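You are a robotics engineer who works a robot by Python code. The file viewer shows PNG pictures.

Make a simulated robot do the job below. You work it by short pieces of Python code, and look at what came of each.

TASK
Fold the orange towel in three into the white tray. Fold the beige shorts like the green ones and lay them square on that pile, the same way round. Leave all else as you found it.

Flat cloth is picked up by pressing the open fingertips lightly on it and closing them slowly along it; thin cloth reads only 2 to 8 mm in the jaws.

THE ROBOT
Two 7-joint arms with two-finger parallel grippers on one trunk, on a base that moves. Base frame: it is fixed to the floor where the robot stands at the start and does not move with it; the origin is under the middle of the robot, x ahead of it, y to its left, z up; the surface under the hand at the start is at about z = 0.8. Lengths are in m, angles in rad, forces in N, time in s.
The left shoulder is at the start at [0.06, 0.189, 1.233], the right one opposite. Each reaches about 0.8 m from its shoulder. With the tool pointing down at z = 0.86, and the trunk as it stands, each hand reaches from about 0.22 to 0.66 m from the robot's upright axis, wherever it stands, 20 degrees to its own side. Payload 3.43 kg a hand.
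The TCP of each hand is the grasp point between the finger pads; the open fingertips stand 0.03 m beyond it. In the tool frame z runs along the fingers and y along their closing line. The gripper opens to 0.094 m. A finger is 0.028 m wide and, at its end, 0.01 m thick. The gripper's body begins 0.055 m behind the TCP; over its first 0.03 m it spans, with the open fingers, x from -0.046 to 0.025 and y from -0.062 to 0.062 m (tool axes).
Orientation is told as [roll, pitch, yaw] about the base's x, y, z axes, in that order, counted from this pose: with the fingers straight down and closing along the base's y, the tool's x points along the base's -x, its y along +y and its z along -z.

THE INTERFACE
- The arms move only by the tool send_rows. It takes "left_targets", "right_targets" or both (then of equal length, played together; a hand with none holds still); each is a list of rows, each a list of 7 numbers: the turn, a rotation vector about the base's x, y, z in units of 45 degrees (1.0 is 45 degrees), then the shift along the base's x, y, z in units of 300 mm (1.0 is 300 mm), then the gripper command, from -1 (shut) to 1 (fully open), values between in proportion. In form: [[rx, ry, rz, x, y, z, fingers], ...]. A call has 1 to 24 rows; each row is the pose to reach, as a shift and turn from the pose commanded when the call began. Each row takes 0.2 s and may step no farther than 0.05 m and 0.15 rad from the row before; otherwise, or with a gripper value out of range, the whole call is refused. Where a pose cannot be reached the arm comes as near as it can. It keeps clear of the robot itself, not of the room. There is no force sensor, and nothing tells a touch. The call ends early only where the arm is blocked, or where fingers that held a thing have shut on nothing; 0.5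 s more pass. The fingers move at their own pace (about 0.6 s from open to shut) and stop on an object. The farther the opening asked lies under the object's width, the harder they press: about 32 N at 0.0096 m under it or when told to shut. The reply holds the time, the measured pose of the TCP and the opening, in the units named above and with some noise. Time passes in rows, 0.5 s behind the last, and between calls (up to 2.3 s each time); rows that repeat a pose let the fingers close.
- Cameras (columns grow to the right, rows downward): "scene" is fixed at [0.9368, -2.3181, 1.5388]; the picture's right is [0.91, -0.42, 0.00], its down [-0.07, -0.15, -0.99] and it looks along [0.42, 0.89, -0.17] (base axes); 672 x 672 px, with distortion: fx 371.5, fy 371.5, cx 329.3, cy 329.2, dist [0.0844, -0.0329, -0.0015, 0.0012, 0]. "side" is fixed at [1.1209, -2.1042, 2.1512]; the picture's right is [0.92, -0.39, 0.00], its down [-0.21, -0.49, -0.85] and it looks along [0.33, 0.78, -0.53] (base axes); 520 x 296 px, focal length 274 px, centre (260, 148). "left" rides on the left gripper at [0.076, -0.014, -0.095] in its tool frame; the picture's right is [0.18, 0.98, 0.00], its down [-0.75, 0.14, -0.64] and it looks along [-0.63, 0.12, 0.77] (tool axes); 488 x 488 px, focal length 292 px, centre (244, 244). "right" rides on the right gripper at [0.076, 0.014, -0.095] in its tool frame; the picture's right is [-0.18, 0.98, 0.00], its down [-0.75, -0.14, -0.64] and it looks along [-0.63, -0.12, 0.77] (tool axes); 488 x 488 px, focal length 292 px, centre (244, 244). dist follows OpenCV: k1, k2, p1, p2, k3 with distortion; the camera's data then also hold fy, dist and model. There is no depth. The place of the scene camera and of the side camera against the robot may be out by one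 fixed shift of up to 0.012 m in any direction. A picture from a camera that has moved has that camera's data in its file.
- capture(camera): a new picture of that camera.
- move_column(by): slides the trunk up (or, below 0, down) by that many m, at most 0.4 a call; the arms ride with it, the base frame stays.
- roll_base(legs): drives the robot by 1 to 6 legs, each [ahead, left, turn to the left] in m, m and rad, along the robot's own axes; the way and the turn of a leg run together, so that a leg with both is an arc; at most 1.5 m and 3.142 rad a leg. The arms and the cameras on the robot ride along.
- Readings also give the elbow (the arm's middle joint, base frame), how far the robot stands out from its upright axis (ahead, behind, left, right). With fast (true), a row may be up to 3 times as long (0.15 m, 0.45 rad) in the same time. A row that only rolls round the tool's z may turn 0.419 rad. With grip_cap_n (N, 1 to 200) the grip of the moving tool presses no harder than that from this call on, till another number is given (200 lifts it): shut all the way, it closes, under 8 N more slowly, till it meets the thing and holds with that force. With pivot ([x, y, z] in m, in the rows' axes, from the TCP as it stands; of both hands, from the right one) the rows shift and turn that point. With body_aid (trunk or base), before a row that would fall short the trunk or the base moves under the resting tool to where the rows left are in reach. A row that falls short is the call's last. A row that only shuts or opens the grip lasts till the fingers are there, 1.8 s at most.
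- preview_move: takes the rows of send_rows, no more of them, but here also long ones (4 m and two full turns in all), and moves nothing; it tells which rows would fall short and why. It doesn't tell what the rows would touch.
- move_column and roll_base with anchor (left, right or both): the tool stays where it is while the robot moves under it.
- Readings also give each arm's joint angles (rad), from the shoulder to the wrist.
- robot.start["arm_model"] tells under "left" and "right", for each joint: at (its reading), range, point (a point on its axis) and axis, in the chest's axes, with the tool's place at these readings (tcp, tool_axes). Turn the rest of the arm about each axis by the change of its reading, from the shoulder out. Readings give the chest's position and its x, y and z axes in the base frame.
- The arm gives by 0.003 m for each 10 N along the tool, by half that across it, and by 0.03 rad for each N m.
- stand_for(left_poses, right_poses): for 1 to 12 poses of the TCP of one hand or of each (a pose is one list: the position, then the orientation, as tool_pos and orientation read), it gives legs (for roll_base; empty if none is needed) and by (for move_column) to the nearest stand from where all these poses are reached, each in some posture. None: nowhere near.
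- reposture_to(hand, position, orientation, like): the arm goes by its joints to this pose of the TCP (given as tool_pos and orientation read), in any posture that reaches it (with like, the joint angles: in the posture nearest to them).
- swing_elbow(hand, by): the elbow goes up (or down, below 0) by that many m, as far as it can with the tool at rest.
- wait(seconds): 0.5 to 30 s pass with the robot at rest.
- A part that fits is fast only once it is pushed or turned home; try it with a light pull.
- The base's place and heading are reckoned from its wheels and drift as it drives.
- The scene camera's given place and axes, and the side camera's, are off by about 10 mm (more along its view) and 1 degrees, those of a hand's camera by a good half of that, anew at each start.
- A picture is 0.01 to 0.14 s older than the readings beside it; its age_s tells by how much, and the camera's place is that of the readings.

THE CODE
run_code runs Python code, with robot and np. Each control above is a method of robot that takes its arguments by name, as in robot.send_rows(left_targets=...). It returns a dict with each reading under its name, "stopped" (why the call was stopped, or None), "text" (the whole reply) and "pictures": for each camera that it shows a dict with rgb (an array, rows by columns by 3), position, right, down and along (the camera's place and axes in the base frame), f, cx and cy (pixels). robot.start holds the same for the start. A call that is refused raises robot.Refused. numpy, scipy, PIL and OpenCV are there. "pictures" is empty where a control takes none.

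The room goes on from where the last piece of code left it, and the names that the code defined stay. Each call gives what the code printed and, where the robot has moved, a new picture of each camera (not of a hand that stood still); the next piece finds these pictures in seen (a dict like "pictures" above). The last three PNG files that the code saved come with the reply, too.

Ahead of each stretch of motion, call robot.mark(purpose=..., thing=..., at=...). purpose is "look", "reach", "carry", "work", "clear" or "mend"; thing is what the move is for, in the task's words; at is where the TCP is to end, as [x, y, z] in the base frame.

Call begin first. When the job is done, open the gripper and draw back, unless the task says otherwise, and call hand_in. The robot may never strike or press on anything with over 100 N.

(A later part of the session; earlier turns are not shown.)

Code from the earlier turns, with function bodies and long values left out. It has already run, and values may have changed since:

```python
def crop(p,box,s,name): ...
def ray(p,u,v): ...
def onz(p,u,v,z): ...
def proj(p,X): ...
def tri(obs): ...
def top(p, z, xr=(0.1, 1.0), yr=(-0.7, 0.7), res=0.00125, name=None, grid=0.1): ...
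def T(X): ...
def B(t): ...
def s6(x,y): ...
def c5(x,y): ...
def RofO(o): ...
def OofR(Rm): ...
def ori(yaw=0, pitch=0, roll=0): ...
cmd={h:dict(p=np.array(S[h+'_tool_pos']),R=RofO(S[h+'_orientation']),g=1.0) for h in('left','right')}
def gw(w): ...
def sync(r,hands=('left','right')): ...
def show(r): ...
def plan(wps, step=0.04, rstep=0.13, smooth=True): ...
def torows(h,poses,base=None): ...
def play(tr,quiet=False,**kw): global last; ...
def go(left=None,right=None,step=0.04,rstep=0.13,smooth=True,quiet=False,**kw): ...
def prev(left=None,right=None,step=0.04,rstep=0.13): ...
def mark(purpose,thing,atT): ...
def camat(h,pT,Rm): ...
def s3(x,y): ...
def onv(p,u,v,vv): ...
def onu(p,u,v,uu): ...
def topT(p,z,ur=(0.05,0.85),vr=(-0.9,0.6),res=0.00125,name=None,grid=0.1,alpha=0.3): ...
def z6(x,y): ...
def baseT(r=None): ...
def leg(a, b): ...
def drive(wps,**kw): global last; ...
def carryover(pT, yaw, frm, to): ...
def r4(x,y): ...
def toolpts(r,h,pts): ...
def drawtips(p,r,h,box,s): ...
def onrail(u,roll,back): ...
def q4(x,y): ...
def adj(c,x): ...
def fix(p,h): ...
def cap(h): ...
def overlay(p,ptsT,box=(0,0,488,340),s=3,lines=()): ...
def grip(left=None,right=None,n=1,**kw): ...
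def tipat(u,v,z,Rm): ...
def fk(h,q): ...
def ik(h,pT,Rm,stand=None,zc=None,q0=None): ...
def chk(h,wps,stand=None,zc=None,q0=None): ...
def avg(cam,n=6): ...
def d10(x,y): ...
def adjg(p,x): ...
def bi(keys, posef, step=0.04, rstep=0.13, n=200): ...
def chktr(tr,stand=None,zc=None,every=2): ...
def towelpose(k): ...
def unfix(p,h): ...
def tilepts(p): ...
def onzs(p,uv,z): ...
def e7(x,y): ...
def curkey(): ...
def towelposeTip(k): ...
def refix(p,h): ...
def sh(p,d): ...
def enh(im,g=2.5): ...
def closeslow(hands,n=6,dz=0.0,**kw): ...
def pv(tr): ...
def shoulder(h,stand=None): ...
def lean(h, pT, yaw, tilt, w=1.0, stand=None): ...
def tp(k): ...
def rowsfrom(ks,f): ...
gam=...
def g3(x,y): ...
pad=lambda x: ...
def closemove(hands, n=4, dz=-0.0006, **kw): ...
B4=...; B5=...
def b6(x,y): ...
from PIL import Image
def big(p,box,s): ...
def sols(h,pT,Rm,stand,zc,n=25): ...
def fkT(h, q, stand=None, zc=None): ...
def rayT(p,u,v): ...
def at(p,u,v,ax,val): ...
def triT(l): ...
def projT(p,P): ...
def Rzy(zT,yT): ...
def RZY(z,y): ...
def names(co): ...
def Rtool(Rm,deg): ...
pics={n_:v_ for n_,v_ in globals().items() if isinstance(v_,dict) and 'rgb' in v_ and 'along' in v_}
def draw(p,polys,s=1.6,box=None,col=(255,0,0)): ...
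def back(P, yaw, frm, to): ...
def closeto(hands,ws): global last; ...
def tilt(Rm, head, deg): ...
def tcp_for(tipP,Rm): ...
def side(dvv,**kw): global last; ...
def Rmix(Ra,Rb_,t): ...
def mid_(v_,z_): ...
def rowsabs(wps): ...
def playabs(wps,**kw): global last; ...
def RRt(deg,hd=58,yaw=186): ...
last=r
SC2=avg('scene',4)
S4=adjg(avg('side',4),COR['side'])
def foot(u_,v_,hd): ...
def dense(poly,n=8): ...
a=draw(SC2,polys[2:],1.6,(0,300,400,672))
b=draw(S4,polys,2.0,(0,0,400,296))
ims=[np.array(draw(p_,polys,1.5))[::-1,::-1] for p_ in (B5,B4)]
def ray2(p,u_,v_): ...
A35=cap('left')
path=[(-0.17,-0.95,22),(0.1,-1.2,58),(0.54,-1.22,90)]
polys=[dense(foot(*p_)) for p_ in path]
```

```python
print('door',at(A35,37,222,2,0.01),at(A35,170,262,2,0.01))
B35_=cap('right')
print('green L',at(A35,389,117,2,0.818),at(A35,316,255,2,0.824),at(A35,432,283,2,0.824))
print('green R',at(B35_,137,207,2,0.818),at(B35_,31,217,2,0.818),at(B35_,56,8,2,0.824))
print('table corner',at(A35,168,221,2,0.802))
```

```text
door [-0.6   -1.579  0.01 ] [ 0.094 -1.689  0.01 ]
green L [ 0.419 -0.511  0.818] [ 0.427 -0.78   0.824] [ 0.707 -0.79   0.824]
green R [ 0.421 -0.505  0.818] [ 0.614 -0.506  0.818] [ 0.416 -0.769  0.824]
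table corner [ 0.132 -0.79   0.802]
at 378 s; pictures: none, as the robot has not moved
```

```python
mark('carry','beige shorts, round to the green pile',[0.467,-0.82,1.16])
drive([(-0.2,-0.98,22),(0.08,-1.21,58),(0.548,-1.22,90)])
A36=cap('left'); B36_=cap('right')
Image.fromarray(np.hstack([A36['rgb'][:340][::-1,::-1],gam(B36_['rgb'],0.8).astype(np.uint8)[:340][::-1,::-1]])).resize((1952,680),Image.LANCZOS).save('a.png')
```

```text
base [ 0.558 -1.232 89.806] None
t 384.4 stopped None
left T [ 0.489 -0.824  1.16 ] cmd [ 0.489 -0.824  1.16 ] o [ 0.1 -0.2 -1.2] w 0.0101 q [-0.323, 0.504, 0.222, 1.939, 0.012, 0.471, -1.279]
right T [ 0.65  -0.827  1.154] cmd [ 0.65  -0.827  1.154] o [   0.     0.1 -181.5] w 0.009 q [-0.288, 0.056, 1.04, 1.401, -0.009, 0.644, -1.251]
at 386 s; pictures: scene, right, left, side, a.png
```

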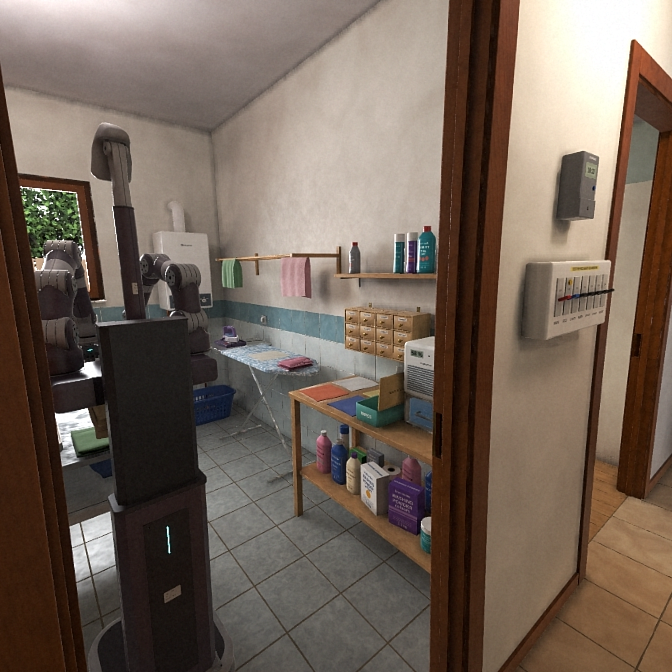

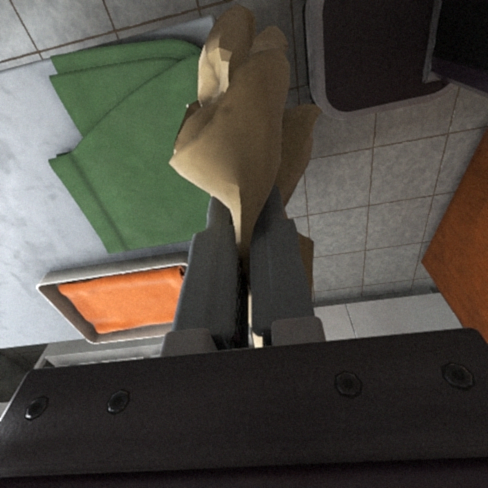

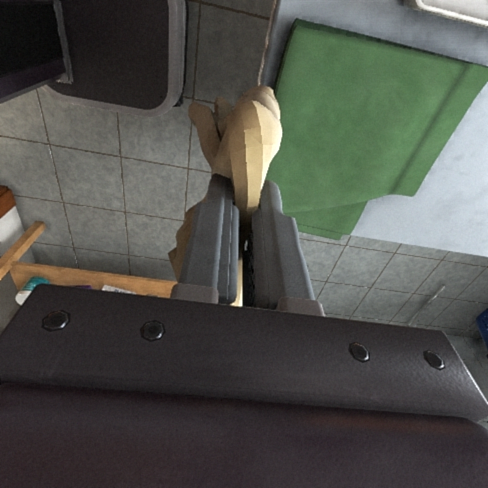

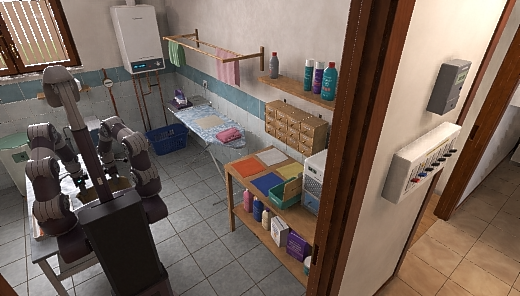

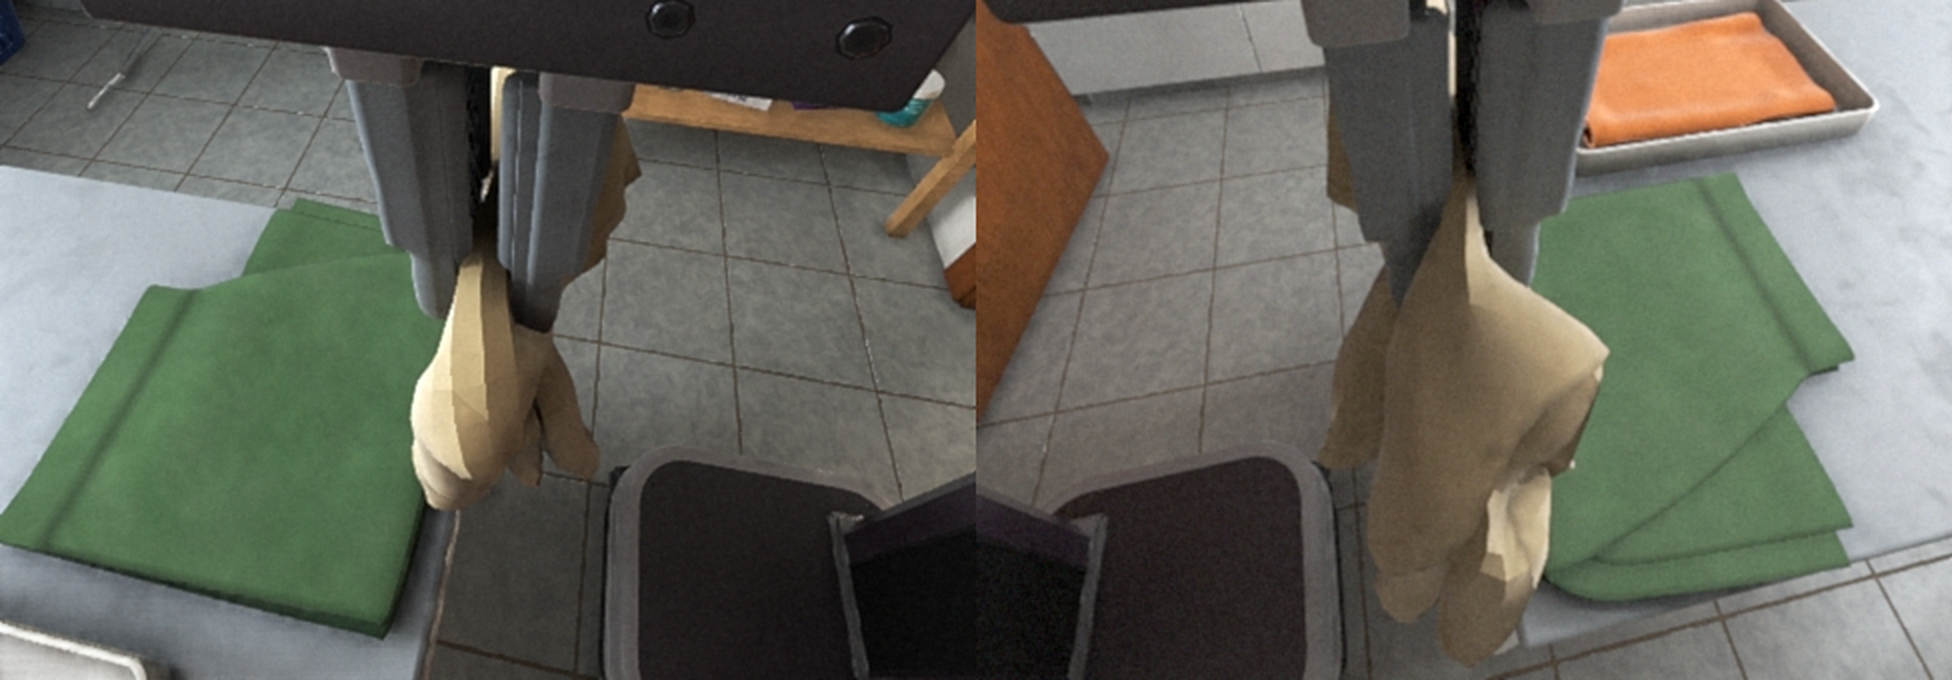

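```python
print('waist far',triT([(A36,413,197),(B36_,49,161.5)]))
print('hem1',triT([(A36,349.5,236),(B36_,49.5,77)]),'hem2',triT([(A36,339,240.5),(B36_,50.5,57.5)]))
for z_ in (0.815,0.825):
    print(z_,'L: waist far',at(A36,413,197,2,z_),'waist near',at(A36,489,68,2,z_),'fold near',at(A36,296.5,29,2,z_),'fold',at(A36,279,85,2,z_))
    print(z_,'R: waist far',at(B36_,49,161.5,2,z_),'waist near',at(B36_,107,252,2,z_),'edge',at(B36_,190,241,2,z_),'fold far',at(B36_,203,50,2,z_))
print('table edge',at(A36,260,84,2,0.802),at(A36,274,2,2,0.802),at(B36_,215,17,2,0.802),at(B36_,0,62,2,0.802))
ims=[topT(p_,0.82,(0.36,0.78),(-0.84,-0.44),0.0006,grid=0.05,alpha=0.2) for p_ in (A36,B36_)]
Image.fromarray(np.hstack(ims)).save('a.png')
print(T(last['chest position']))
```

```text
waist far (array([ 0.607, -0.514,  0.832]), [array([-1.8, -0.8]), array([-2.1,  0.8])])
hem1 (array([ 0.705, -0.584,  0.831]), [array([-1.5, -0.7]), array([-2.4,  0.7])]) hem2 (array([ 0.723, -0.596,  0.825]), [array([-1.2, -0.6]), array([-2.1,  0.5])])
0.815 L: waist far [ 0.616 -0.497  0.815] waist near [ 0.42  -0.504  0.815] fold near [ 0.424 -0.766  0.815] fold [ 0.487 -0.771  0.815]
0.815 R: waist far [ 0.603 -0.504  0.815] waist near [ 0.414 -0.497  0.815] edge [ 0.408 -0.665  0.815] fold far [ 0.69  -0.779  0.815]
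0.825 L: waist far [ 0.612 -0.505  0.825] waist near [ 0.42  -0.512  0.825] fold near [ 0.424 -0.767  0.825] fold [ 0.485 -0.773  0.825]
0.825 R: waist far [ 0.606 -0.512  0.825] waist near [ 0.422 -0.506  0.825] edge [ 0.415 -0.669  0.825] fold far [ 0.691 -0.781  0.825]
table edge [ 0.493 -0.795  0.802] [ 0.405 -0.797  0.802] [ 0.717 -0.801  0.802] [ 0.732 -0.518  0.802]
[ 0.561 -1.228  1.355]
at 386 s; pictures: a.png
```

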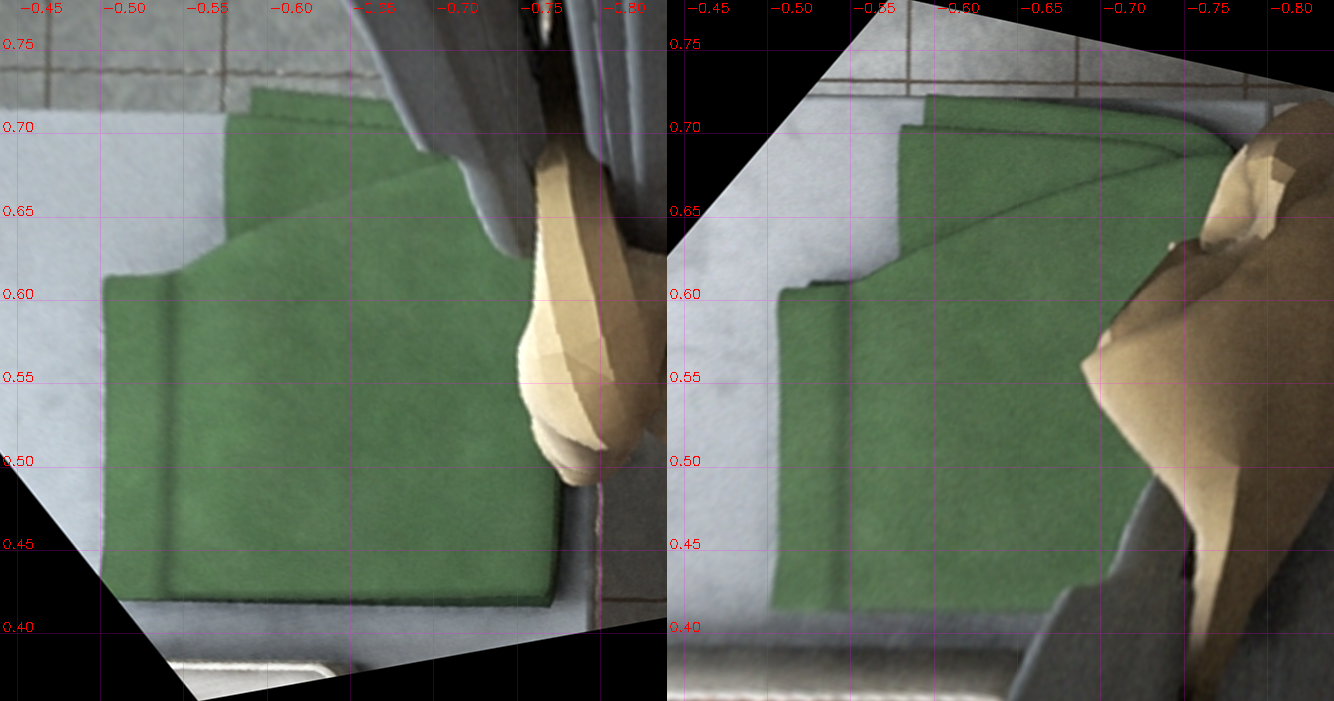

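```python
bt=at(A35,311.5,249,2,0.802); print('bottom',bt,'top',at(A35,316,255,0,bt[0]),at(A35,316,255,1,bt[1]))
bt=at(A35,388,115,2,0.802); print('bottom',bt,'top',at(A35,392,118,0,bt[0]))
zt_=0.828
prof=[(-0.515,0.235,33),(-0.545,0.19,31),(-0.582,0.15,29),(-0.62,0.122,27),(-0.67,0.08,25),(-0.715,0.04,23),(-0.741,0.014,22)]
def layw(prof,ul=0.464,ur=0.626):
    wl=[];wr=[]
    for v_,h_,th in prof:
        RL_=tilt(ori(0,0),90,th); RR_=tilt(ori(180,0),90,th)
        wl.append((tcp_for([ul,v_,zt_+h_],RL_),RL_,-1))
        k_=h_/0.235
        wr.append((tcp_for([ur,v_+0.007*(1-k_),zt_+h_-0.007*k_],RR_),RR_,-1))
    return wl,wr
wl,wr=layw(prof)
for bv in (-1.232,-1.19):
  for zc in (1.25,1.18,1.12):
    for h_,w_ in (('left',wl),('right',wr)):
        q=np.array(last[h_+'_joint angles']); out=[]
        for P_,R_,_ in w_:
            q,e1,e2=ik(h_,P_,R_,stand=(0.558,bv,89.8),zc=zc,q0=q); out.append((round(q[4],2),round(q[5],2),round(float(e1+0.1*e2),3)))
        print(bv,zc,h_,[tuple(float(x_) for x_ in o_) for o_ in out[::2]],np.round(q,2))
```

```text
bottom [ 0.423 -0.784  0.802] top [ 0.423 -0.775  0.83 ] [ 0.43  -0.784  0.818]
bottom [ 0.425 -0.512  0.802] top [ 0.425 -0.512  0.817]
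-1.232 1.25 left [(-0.23, 0.43, 0.0), (-0.48, 0.2, 0.0), (-0.85, 0.13, 0.0), (-0.98, 0.12, 0.0)] [-0.26  0.53  1.47  0.71 -0.98  0.12 -0.35]
-1.232 1.25 right [(-0.23, 0.56, 0.0), (-0.34, 0.36, 0.0), (-0.56, 0.23, 0.0), (-0.72, 0.19, 0.0)] [-0.34  0.58  1.47  0.59 -0.72  0.19 -0.55]
-1.232 1.18 left [(-0.17, 0.58, 0.0), (-0.31, 0.31, 0.0), (-0.71, 0.15, 0.0), (-0.91, 0.12, 0.0)] [-0.26  0.33  1.29  1.08 -0.91  0.12 -0.41]
-1.232 1.18 right [(-0.19, 0.7, 0.0), (-0.27, 0.46, 0.0), (-0.44, 0.28, 0.0), (-0.64, 0.21, 0.0)] [-0.34  0.34  1.36  0.91 -0.64  0.21 -0.63]
-1.232 1.12 left [(-0.14, 0.75, 0.0), (-0.22, 0.44, 0.0), (-0.5, 0.2, 0.0), (-0.82, 0.13, 0.0)] [-0.26  0.28  1.    1.4  -0.82  0.13 -0.5 ]
-1.232 1.12 right [(-0.16, 0.84, 0.0), (-0.22, 0.57, 0.0), (-0.34, 0.37, 0.0), (-0.53, 0.24, 0.0)] [-0.34  0.22  1.19  1.16 -0.53  0.24 -0.74]
-1.19 1.25 left [(-0.36, 0.29, 0.0), (-0.75, 0.15, 0.0), (-0.98, 0.13, 0.0), (-1.69, 0.11, 0.0)] [-0.3   0.38  1.61  0.8  -1.69  0.11  0.41]
-1.19 1.25 right [(-0.31, 0.45, 0.0), (-0.46, 0.29, 0.0), (-0.67, 0.21, 0.0), (-1.19, 0.15, 0.0)] [-0.38  0.43  1.61  0.69 -1.19  0.15 -0.04]
-1.19 1.18 left [(-0.24, 0.44, 0.0), (-0.51, 0.21, 0.0), (-0.88, 0.14, 0.0), (-1.03, 0.13, 0.0)] [-0.3   0.1   1.56  1.05 -1.03  0.13 -0.27]
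-1.19 1.18 right [(-0.24, 0.58, 0.0), (-0.35, 0.39, 0.0), (-0.55, 0.26, 0.0), (-0.74, 0.2, 0.0)] [-0.38  0.12  1.61  0.9  -0.74  0.2  -0.49]
-1.19 1.12 left [(-0.18, 0.6, 0.0), (-0.32, 0.33, 0.0), (-0.7, 0.16, 0.0), (-0.93, 0.14, 0.0)] [-0.3   0.03  1.27  1.39 -0.93  0.14 -0.36]
-1.19 1.12 right [(-0.2, 0.72, 0.0), (-0.27, 0.5, 0.0), (-0.42, 0.33, 0.0), (-0.62, 0.24, 0.0)] [-0.38 -0.01  1.41  1.18 -0.62  0.24 -0.62]
at 386 s; pictures: none, as the robot has not moved
```

```python
zt_=0.824
wl,wr=layw([(-0.68,0.30,16),(-0.56,0.275,28),(-0.52,0.262,32)])
tr=plan({'left':wl,'right':wr},0.025,0.08); chktr(tr)
mark('carry','beige shorts, over the green pile',[0.464,-0.536,1.11])
if pv(tr):
    play(tr)
    r=robot.move_column(by=-0.18,anchor='both'); last=r; sync(r); show(r)
    A37=cap('left'); B37_=cap('right')
    Image.fromarray(np.hstack([A37['rgb'][:340][::-1,::-1],gam(B37_['rgb'],0.8).astype(np.uint8)[:340][::-1,::-1]])).resize((1952,680),Image.LANCZOS).save('a.png')
```

```text
left 12 rows; end q [-0.17  1.19  0.03  1.05 -0.29  0.32 -1.14] short: []
right 12 rows; end q [-0.23  1.06  0.56  0.52 -0.26  0.48 -1.14] short: []
12 every row is in reach
t 389.9 stopped None
left T [ 0.461 -0.537  1.111] cmd [ 0.464 -0.536  1.111] o [32.   0.  -0.3] w 0.0067 q [-0.175, 1.145, 0.082, 1.073, -0.311, 0.302, -1.127]
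right T [ 0.623 -0.537  1.104] cmd [ 0.626 -0.537  1.104] o [ -31.9    0.2 -180.3] w 0.009 q [-0.236, 1.014, 0.59, 0.548, -0.293, 0.461, -1.107]
t 393.9 stopped None
left T [ 0.461 -0.536  1.111] cmd [ 0.461 -0.536  1.111] o [32.   0.  -0.4] w 0.0067 q [-0.173, 0.859, 0.04, 1.042, -0.148, 0.651, -1.309]
right T [ 0.623 -0.537  1.104] cmd [ 0.623 -0.537  1.104] o [ -31.8    0.2 -180.3] w 0.009 q [-0.236, 0.728, 0.511, 0.586, -0.183, 0.78, -1.239]
at 394 s; pictures: scene, right, left, side, a.png
```

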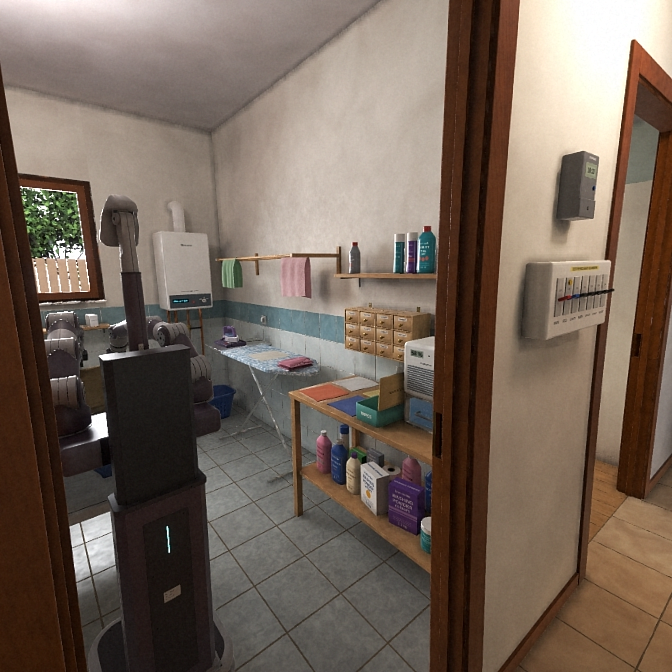

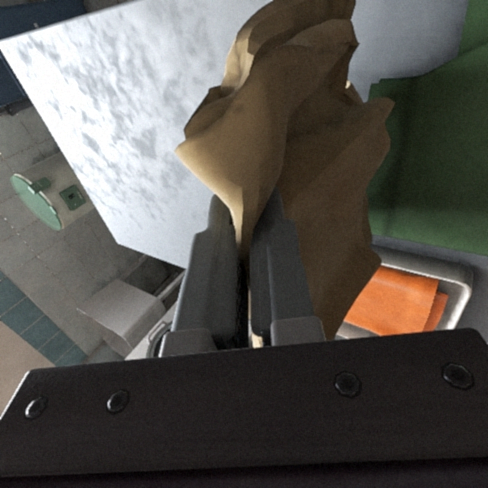

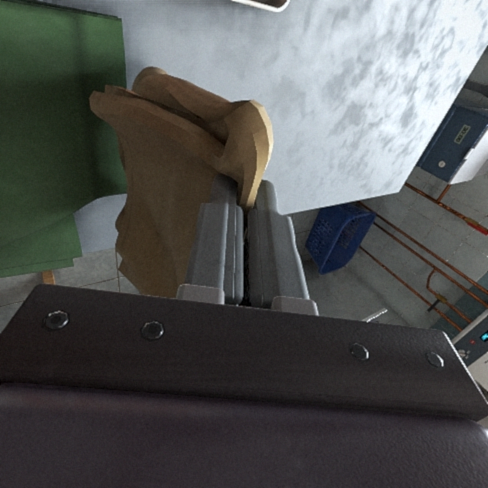

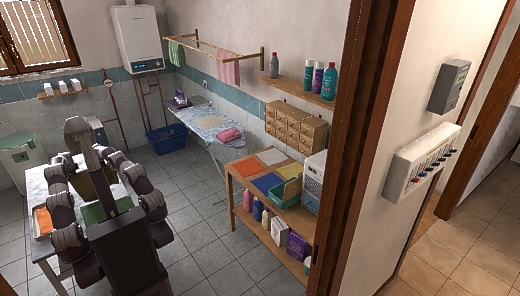

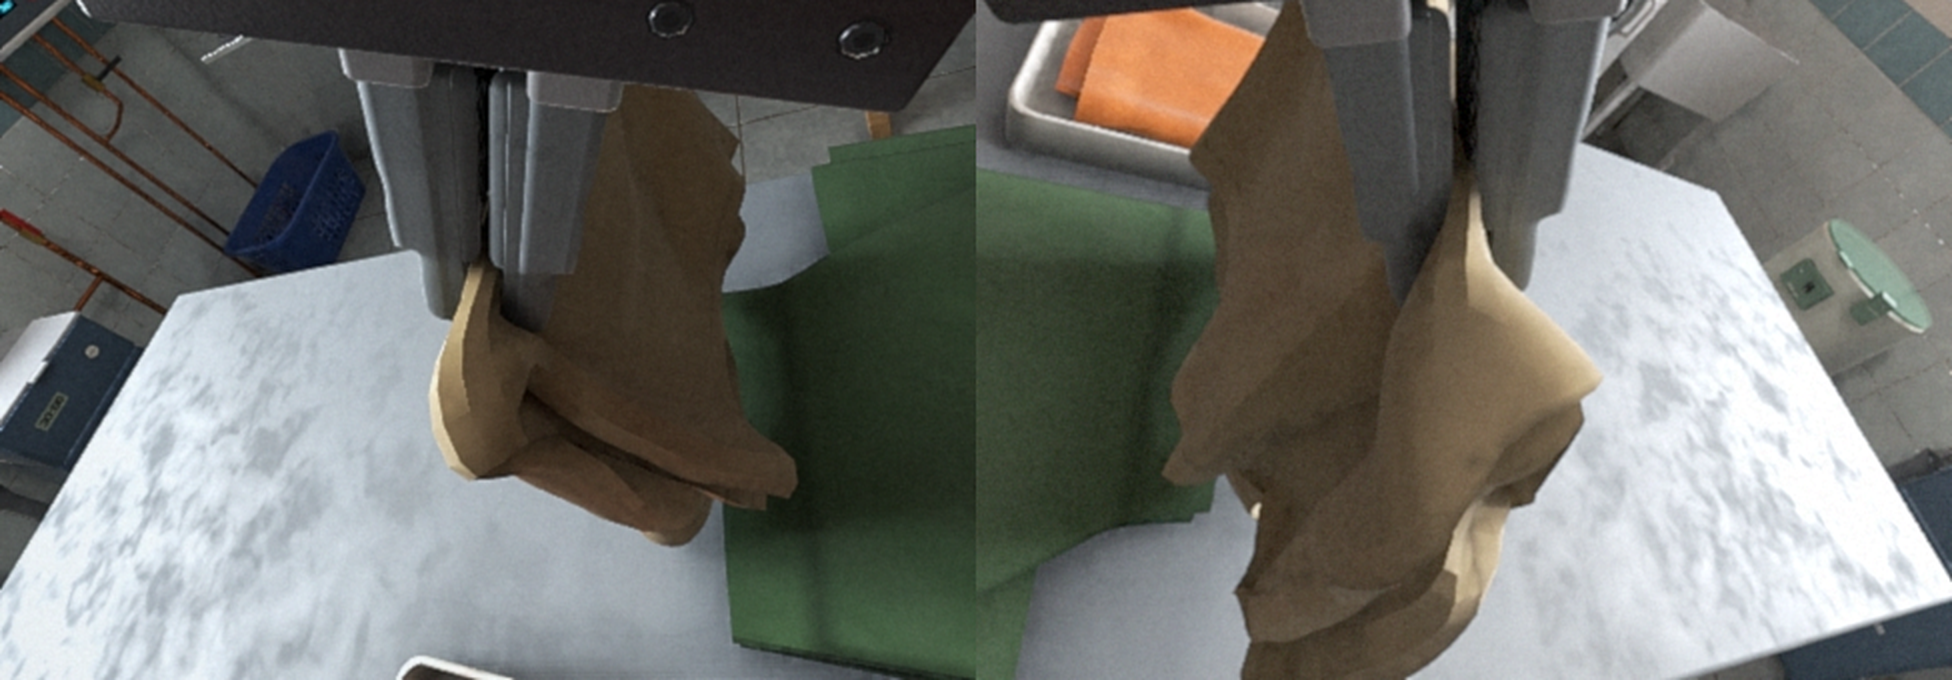

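```python
for nm,px in [('waist bottom',(143,72)),('waist b2',(134,82)),('leg in',(90,100)),('leg2 in',(105,88)),('apex end',(255,101)),('apex',(250,200))]:
    print(nm,[at(A37,*px,2,z_) for z_ in (0.85,0.93,1.0,1.07,1.1)])
print('leg in',triT([(A37,90,98),(B37_,381,262)]),'flute',triT([(A37,118,270),(B37_,394,103)]))
for nm,px in [('waist corner',(349,84)),('leg out',(358,44)),('leg2 out',(352,5))]:
    print(nm,[at(B37_,*px,2,z_) for z_ in (0.85,0.90,0.94)])
print('pile',at(A37,122,19,2,0.818),at(A37,126,193,2,0.818),at(B37_,372,84,2,0.818))
Image.fromarray(gam(np.array(big(A37,(70,40,300,240),6))[::-1,::-1],0.55).astype(np.uint8)).save('a.png')
```

```text
waist bottom [array([ 0.46 , -0.492,  0.85 ]), array([ 0.442, -0.517,  0.93 ]), array([ 0.426, -0.54 ,  1.   ]), array([ 0.411, -0.562,  1.07 ]), array([ 0.404, -0.572,  1.1  ])]
waist b2 [array([ 0.469, -0.501,  0.85 ]), array([ 0.449, -0.524,  0.93 ]), array([ 0.432, -0.545,  1.   ]), array([ 0.414, -0.565,  1.07 ]), array([ 0.406, -0.574,  1.1  ])]
leg in [array([ 0.488, -0.544,  0.85 ]), array([ 0.463, -0.557,  0.93 ]), array([ 0.442, -0.568,  1.   ]), array([ 0.42, -0.58,  1.07]), array([ 0.411, -0.585,  1.1  ])]
leg2 in [array([ 0.477, -0.529,  0.85 ]), array([ 0.455, -0.546,  0.93 ]), array([ 0.436, -0.56 ,  1.   ]), array([ 0.416, -0.575,  1.07 ]), array([ 0.408, -0.581,  1.1  ])]
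apex end [array([ 0.483, -0.345,  0.85 ]), array([ 0.459, -0.406,  0.93 ]), array([ 0.439, -0.459,  1.   ]), array([ 0.419, -0.512,  1.07 ]), array([ 0.41 , -0.535,  1.1  ])]
apex [array([ 0.642, -0.313,  0.85 ]), array([ 0.581, -0.382,  0.93 ]), array([ 0.527, -0.442,  1.   ]), array([ 0.473, -0.502,  1.07 ]), array([ 0.45 , -0.527,  1.1  ])]
leg in (array([ 0.464, -0.557,  0.923]), [array([-1.4, -0.1]), array([-1. , -0.1])]) flute (array([ 0.63 , -0.554,  0.946]), [array([-0.5,  0.1]), array([-1. ,  0.1])])
waist corner [array([ 0.619, -0.496,  0.85 ]), array([ 0.632, -0.511,  0.9  ]), array([ 0.642, -0.523,  0.94 ])]
leg out [array([ 0.651, -0.503,  0.85 ]), array([ 0.659, -0.517,  0.9  ]), array([ 0.665, -0.528,  0.94 ])]
leg2 out [array([ 0.68 , -0.496,  0.85 ]), array([ 0.683, -0.512,  0.9  ]), array([ 0.685, -0.524,  0.94 ])]
pile [ 0.422 -0.501  0.818] [ 0.618 -0.508  0.818] [ 0.609 -0.51   0.818]
at 394 s; pictures: a.png
```

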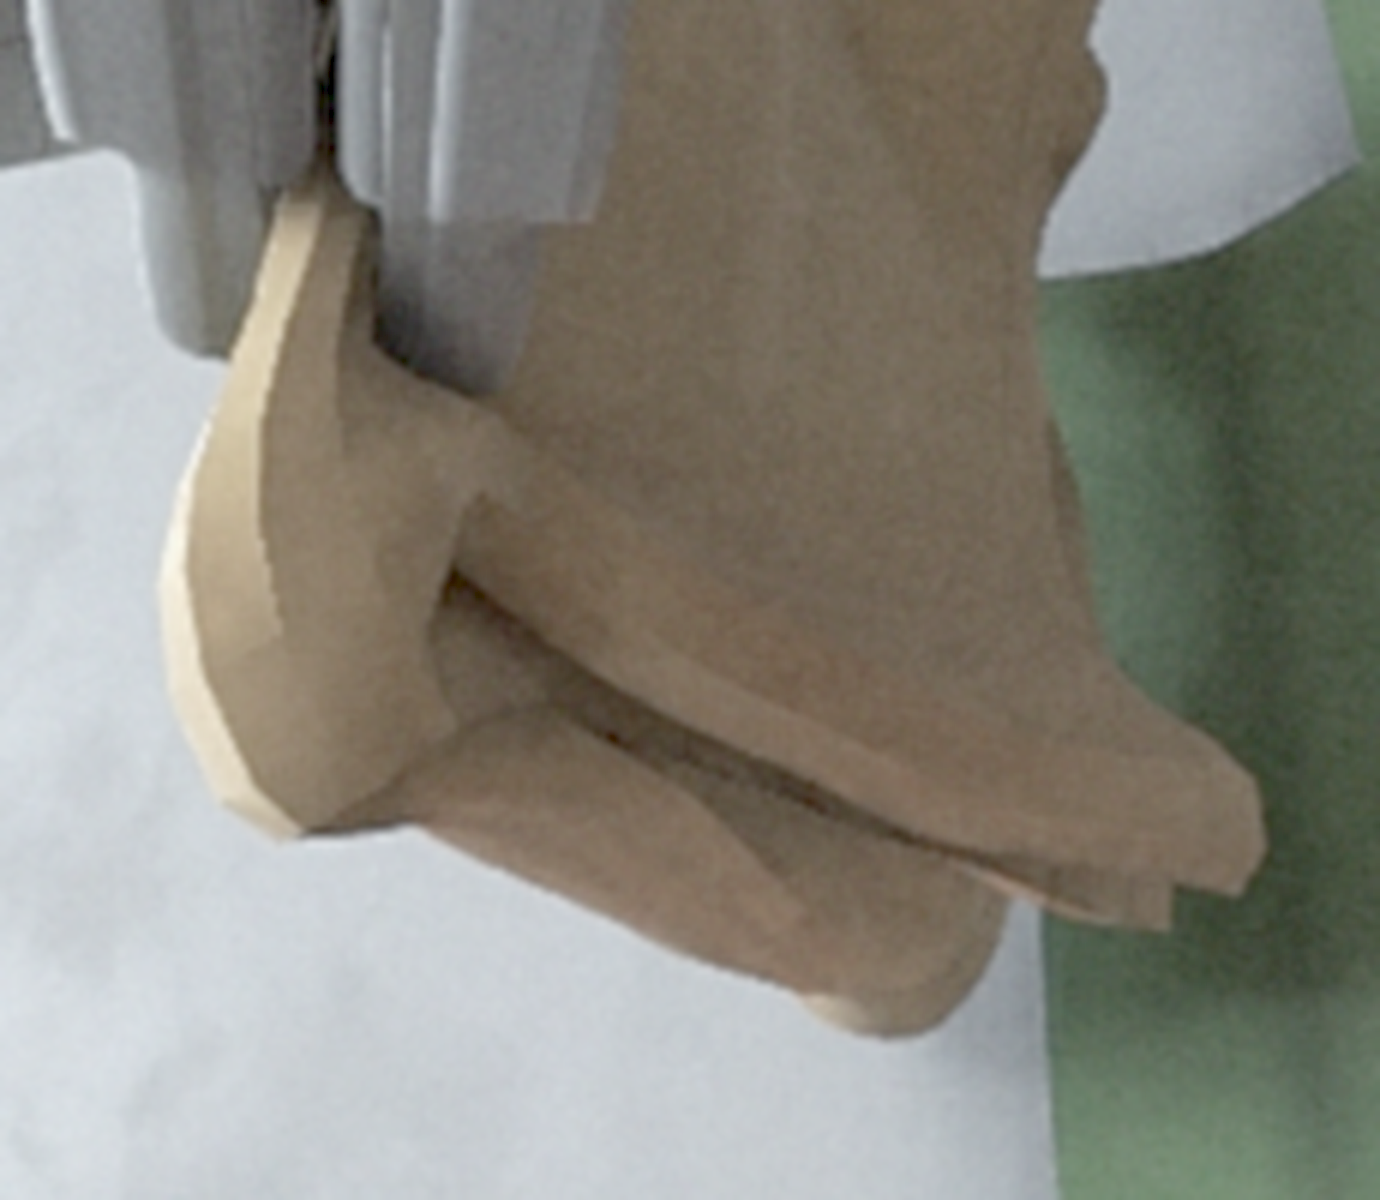

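```python
def layw2(prof,ul=0.462,ur=0.625):
    wl=[];wr=[]
    for v_,h_,th,du in prof:
        RL_=tilt(ori(0,0),90,th); RR_=tilt(ori(180,0),90,th)
        k_=min(1,h_/0.22)
        wl.append((tcp_for([ul+du,v_,zt_+h_],RL_),RL_,-1))
        wr.append((tcp_for([ur+du,v_+0.017*(1-k_),zt_+h_-0.017*k_],RR_),RR_,-1))
    return wl,wr
wl,wr=layw2([(-0.521,0.228,32,-0.004),(-0.545,0.192,31,-0.002),(-0.572,0.163,30,0.004),(-0.612,0.135,28,0.004),(-0.66,0.097,26,0.003),(-0.708,0.056,23,0.002),(-0.735,0.034,21,0.002)])
tr=plan({'left':wl,'right':wr},0.018,0.08); chktr(tr)
mark('carry','beige shorts, lay on the green pile',[0.464,-0.76,0.87])
if pv(tr):
    play(tr)
    A38=cap('left'); B38_=cap('right')
    Image.fromarray(np.hstack([gam(A38['rgb'],0.8).astype(np.uint8)[:340][::-1,::-1],gam(B38_['rgb'],0.8).astype(np.uint8)[:340][::-1,::-1]])).resize((1952,680),Image.LANCZOS).save('a.png')
```

```text
left 19 rows; end q [-0.26  0.37  1.1   1.23 -0.82  0.12 -0.51] short: []
right 19 rows; end q [-0.32  0.37  1.25  0.96 -0.48  0.25 -0.81] short: []
19 every row is in reach
t 398.3 stopped None
left T [ 0.465 -0.746  0.887] cmd [ 0.464 -0.746  0.886] o [21.2 -0.2  0.1] w 0.0067 q [-0.267, 0.356, 1.096, 1.257, -0.934, 0.119, -0.386]
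right T [ 0.627 -0.731  0.885] cmd [ 0.627 -0.731  0.883] o [ -21.6   -0.1 -179.8] w 0.009 q [-0.316, 0.339, 1.26, 0.99, -0.531, 0.222, -0.761]
at 399 s; pictures: scene, right, left, side, a.png
```

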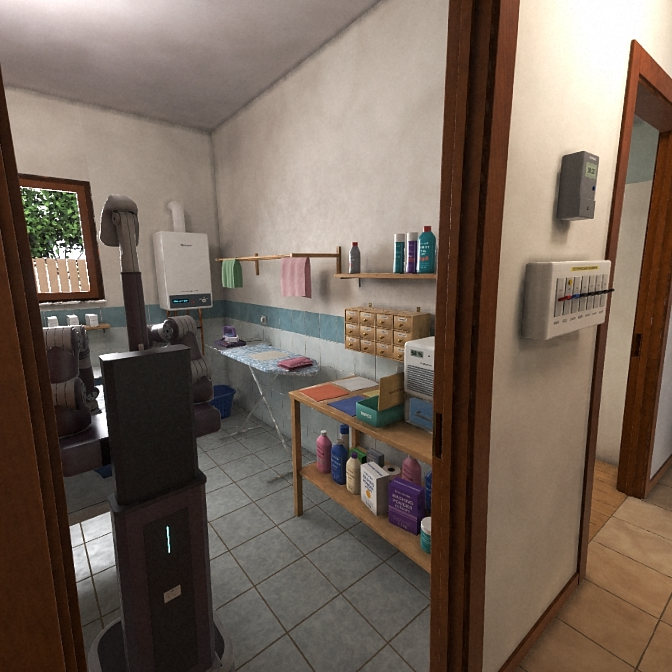

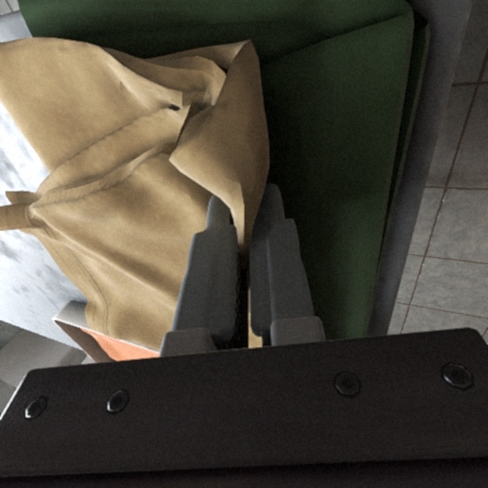

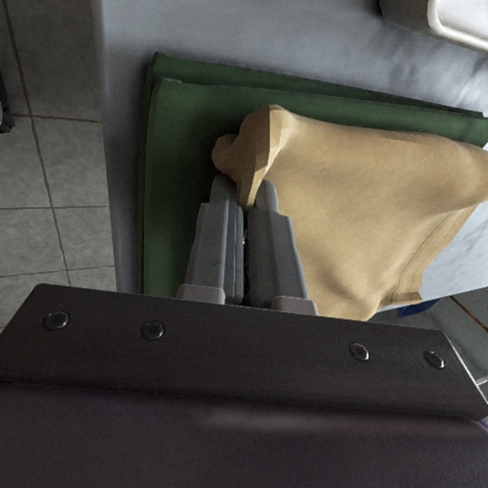

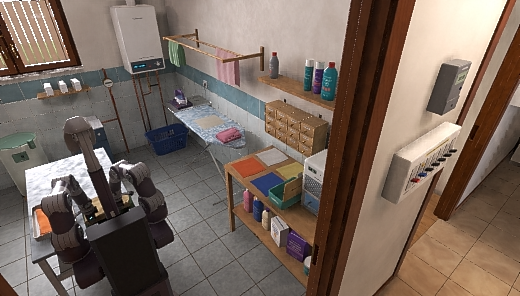

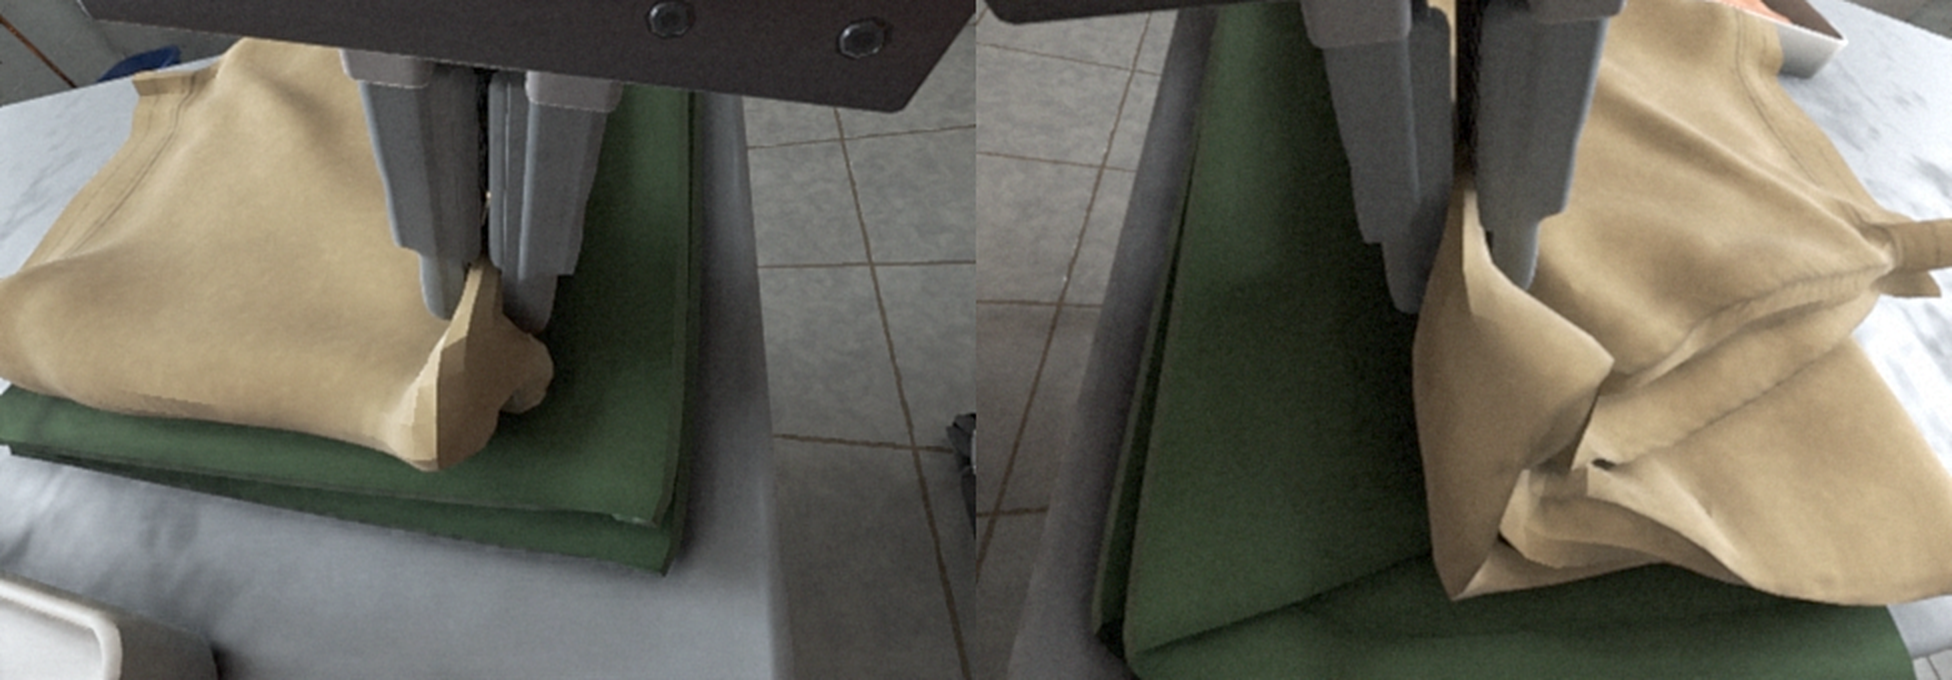

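```python
print('corner top',triT([(A36,296.5,29),(A38,158,80)]),'corner low',triT([(A36,295.5,21),(A38,155.5,54)]))
print('far corner',triT([(B36_,203,50),(B38_,412,15)]))
print('beige waist corner',triT([(A38,422,301),(B38_,5,191)]))
ims=[topT(p_,0.832,(0.36,0.78),(-0.84,-0.44),0.0006,grid=0.05,alpha=0.2) for p_ in (A38,B38_)]
Image.fromarray(np.hstack(ims)).save('a.png')
```

```text
corner top (array([ 0.424, -0.767,  0.815]), [array([-1.4, -0.4]), array([4. , 0.7])]) corner low (array([ 0.418, -0.766,  0.794]), [array([-0.5, -0.1]), array([1.5, 0.3])])
far corner (array([ 0.689, -0.778,  0.809]), [array([0.1, 0.5]), array([ 0.6, -1.9])])
beige waist corner (array([ 0.615, -0.473,  0.847]), [array([-10.4,  -6.5]), array([-15.,   8.])])
at 399 s; pictures: a.png
```

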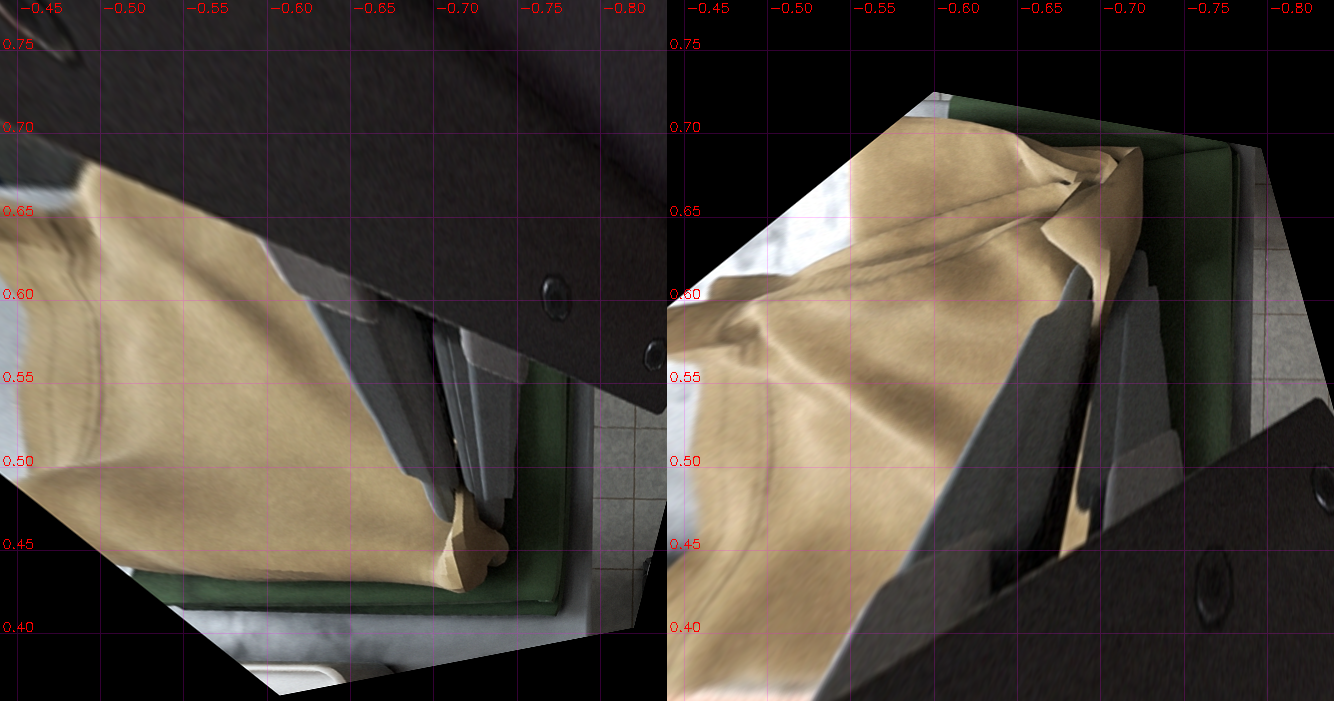

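```python
A39=avg('left',3); B39=avg('right',3)
from PIL import Image
Image.fromarray(np.hstack([A39['rgb'],B39['rgb']]).astype(np.uint8)).resize((1952,976),Image.LANCZOS).save('/tmp/now.png')
print(cmd)
```

```text
{'left': {'p': array([ 0.634, -0.608,  0.886]), 'R': array([[-0.969, -0.231, -0.089],
       [-0.247,  0.905,  0.347],
       [ 0.   ,  0.358, -0.934]]), 'g': np.float64(-1.0)}, 'right': {'p': array([ 0.788, -0.554,  0.883]), 'R': array([[ 0.969,  0.231, -0.089],
       [ 0.247, -0.905,  0.347],
       [-0.   , -0.358, -0.934]]), 'g': np.float64(-1.0)}}
at 399 s; pictures: now.png
```

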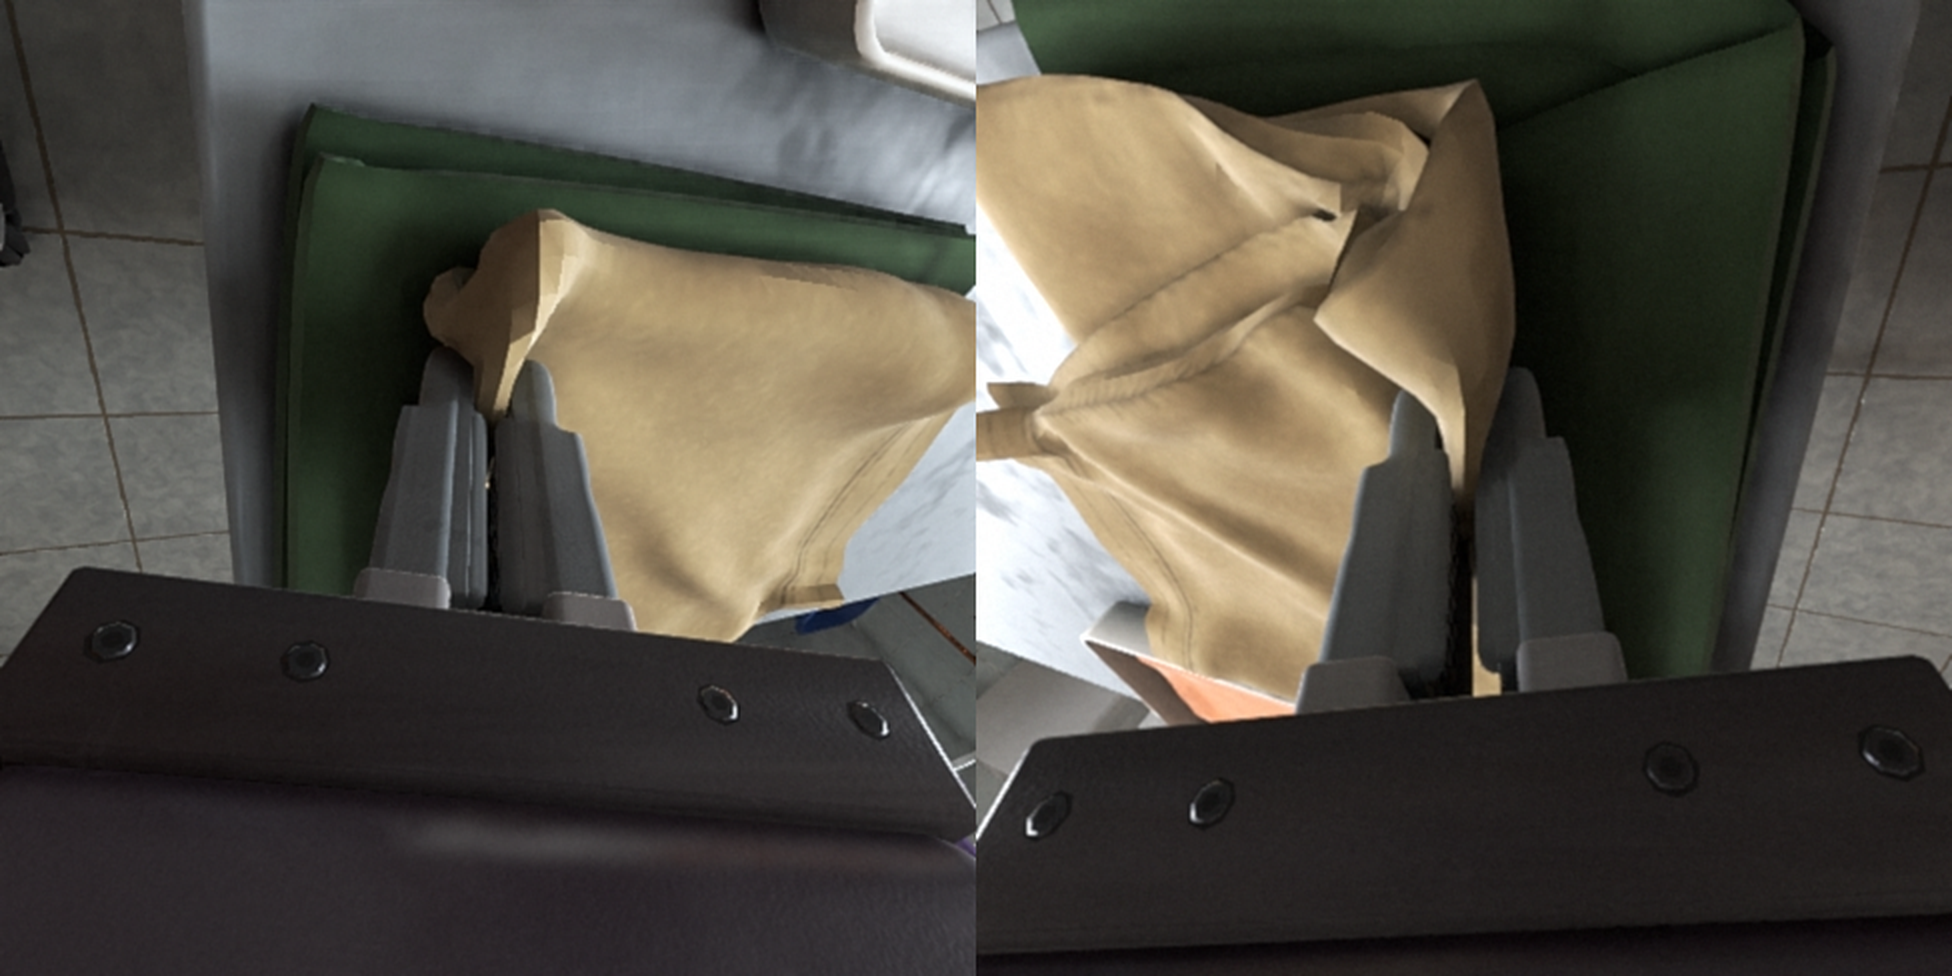

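```python
a=topT(A39,0.828,(0.36,0.78),(-0.85,-0.40),0.0005,grid=0.05)
b=topT(B39,0.828,(0.36,0.78),(-0.85,-0.40),0.0005,grid=0.05)
Image.fromarray(np.hstack([a,b])).save('/tmp/top.png')
print(zt_, T(A39['position']),T(B39['position']))
```

```text
0.824 [ 0.387 -0.795  0.97 ] [ 0.704 -0.779  0.967]
at 399 s; pictures: top.png
```

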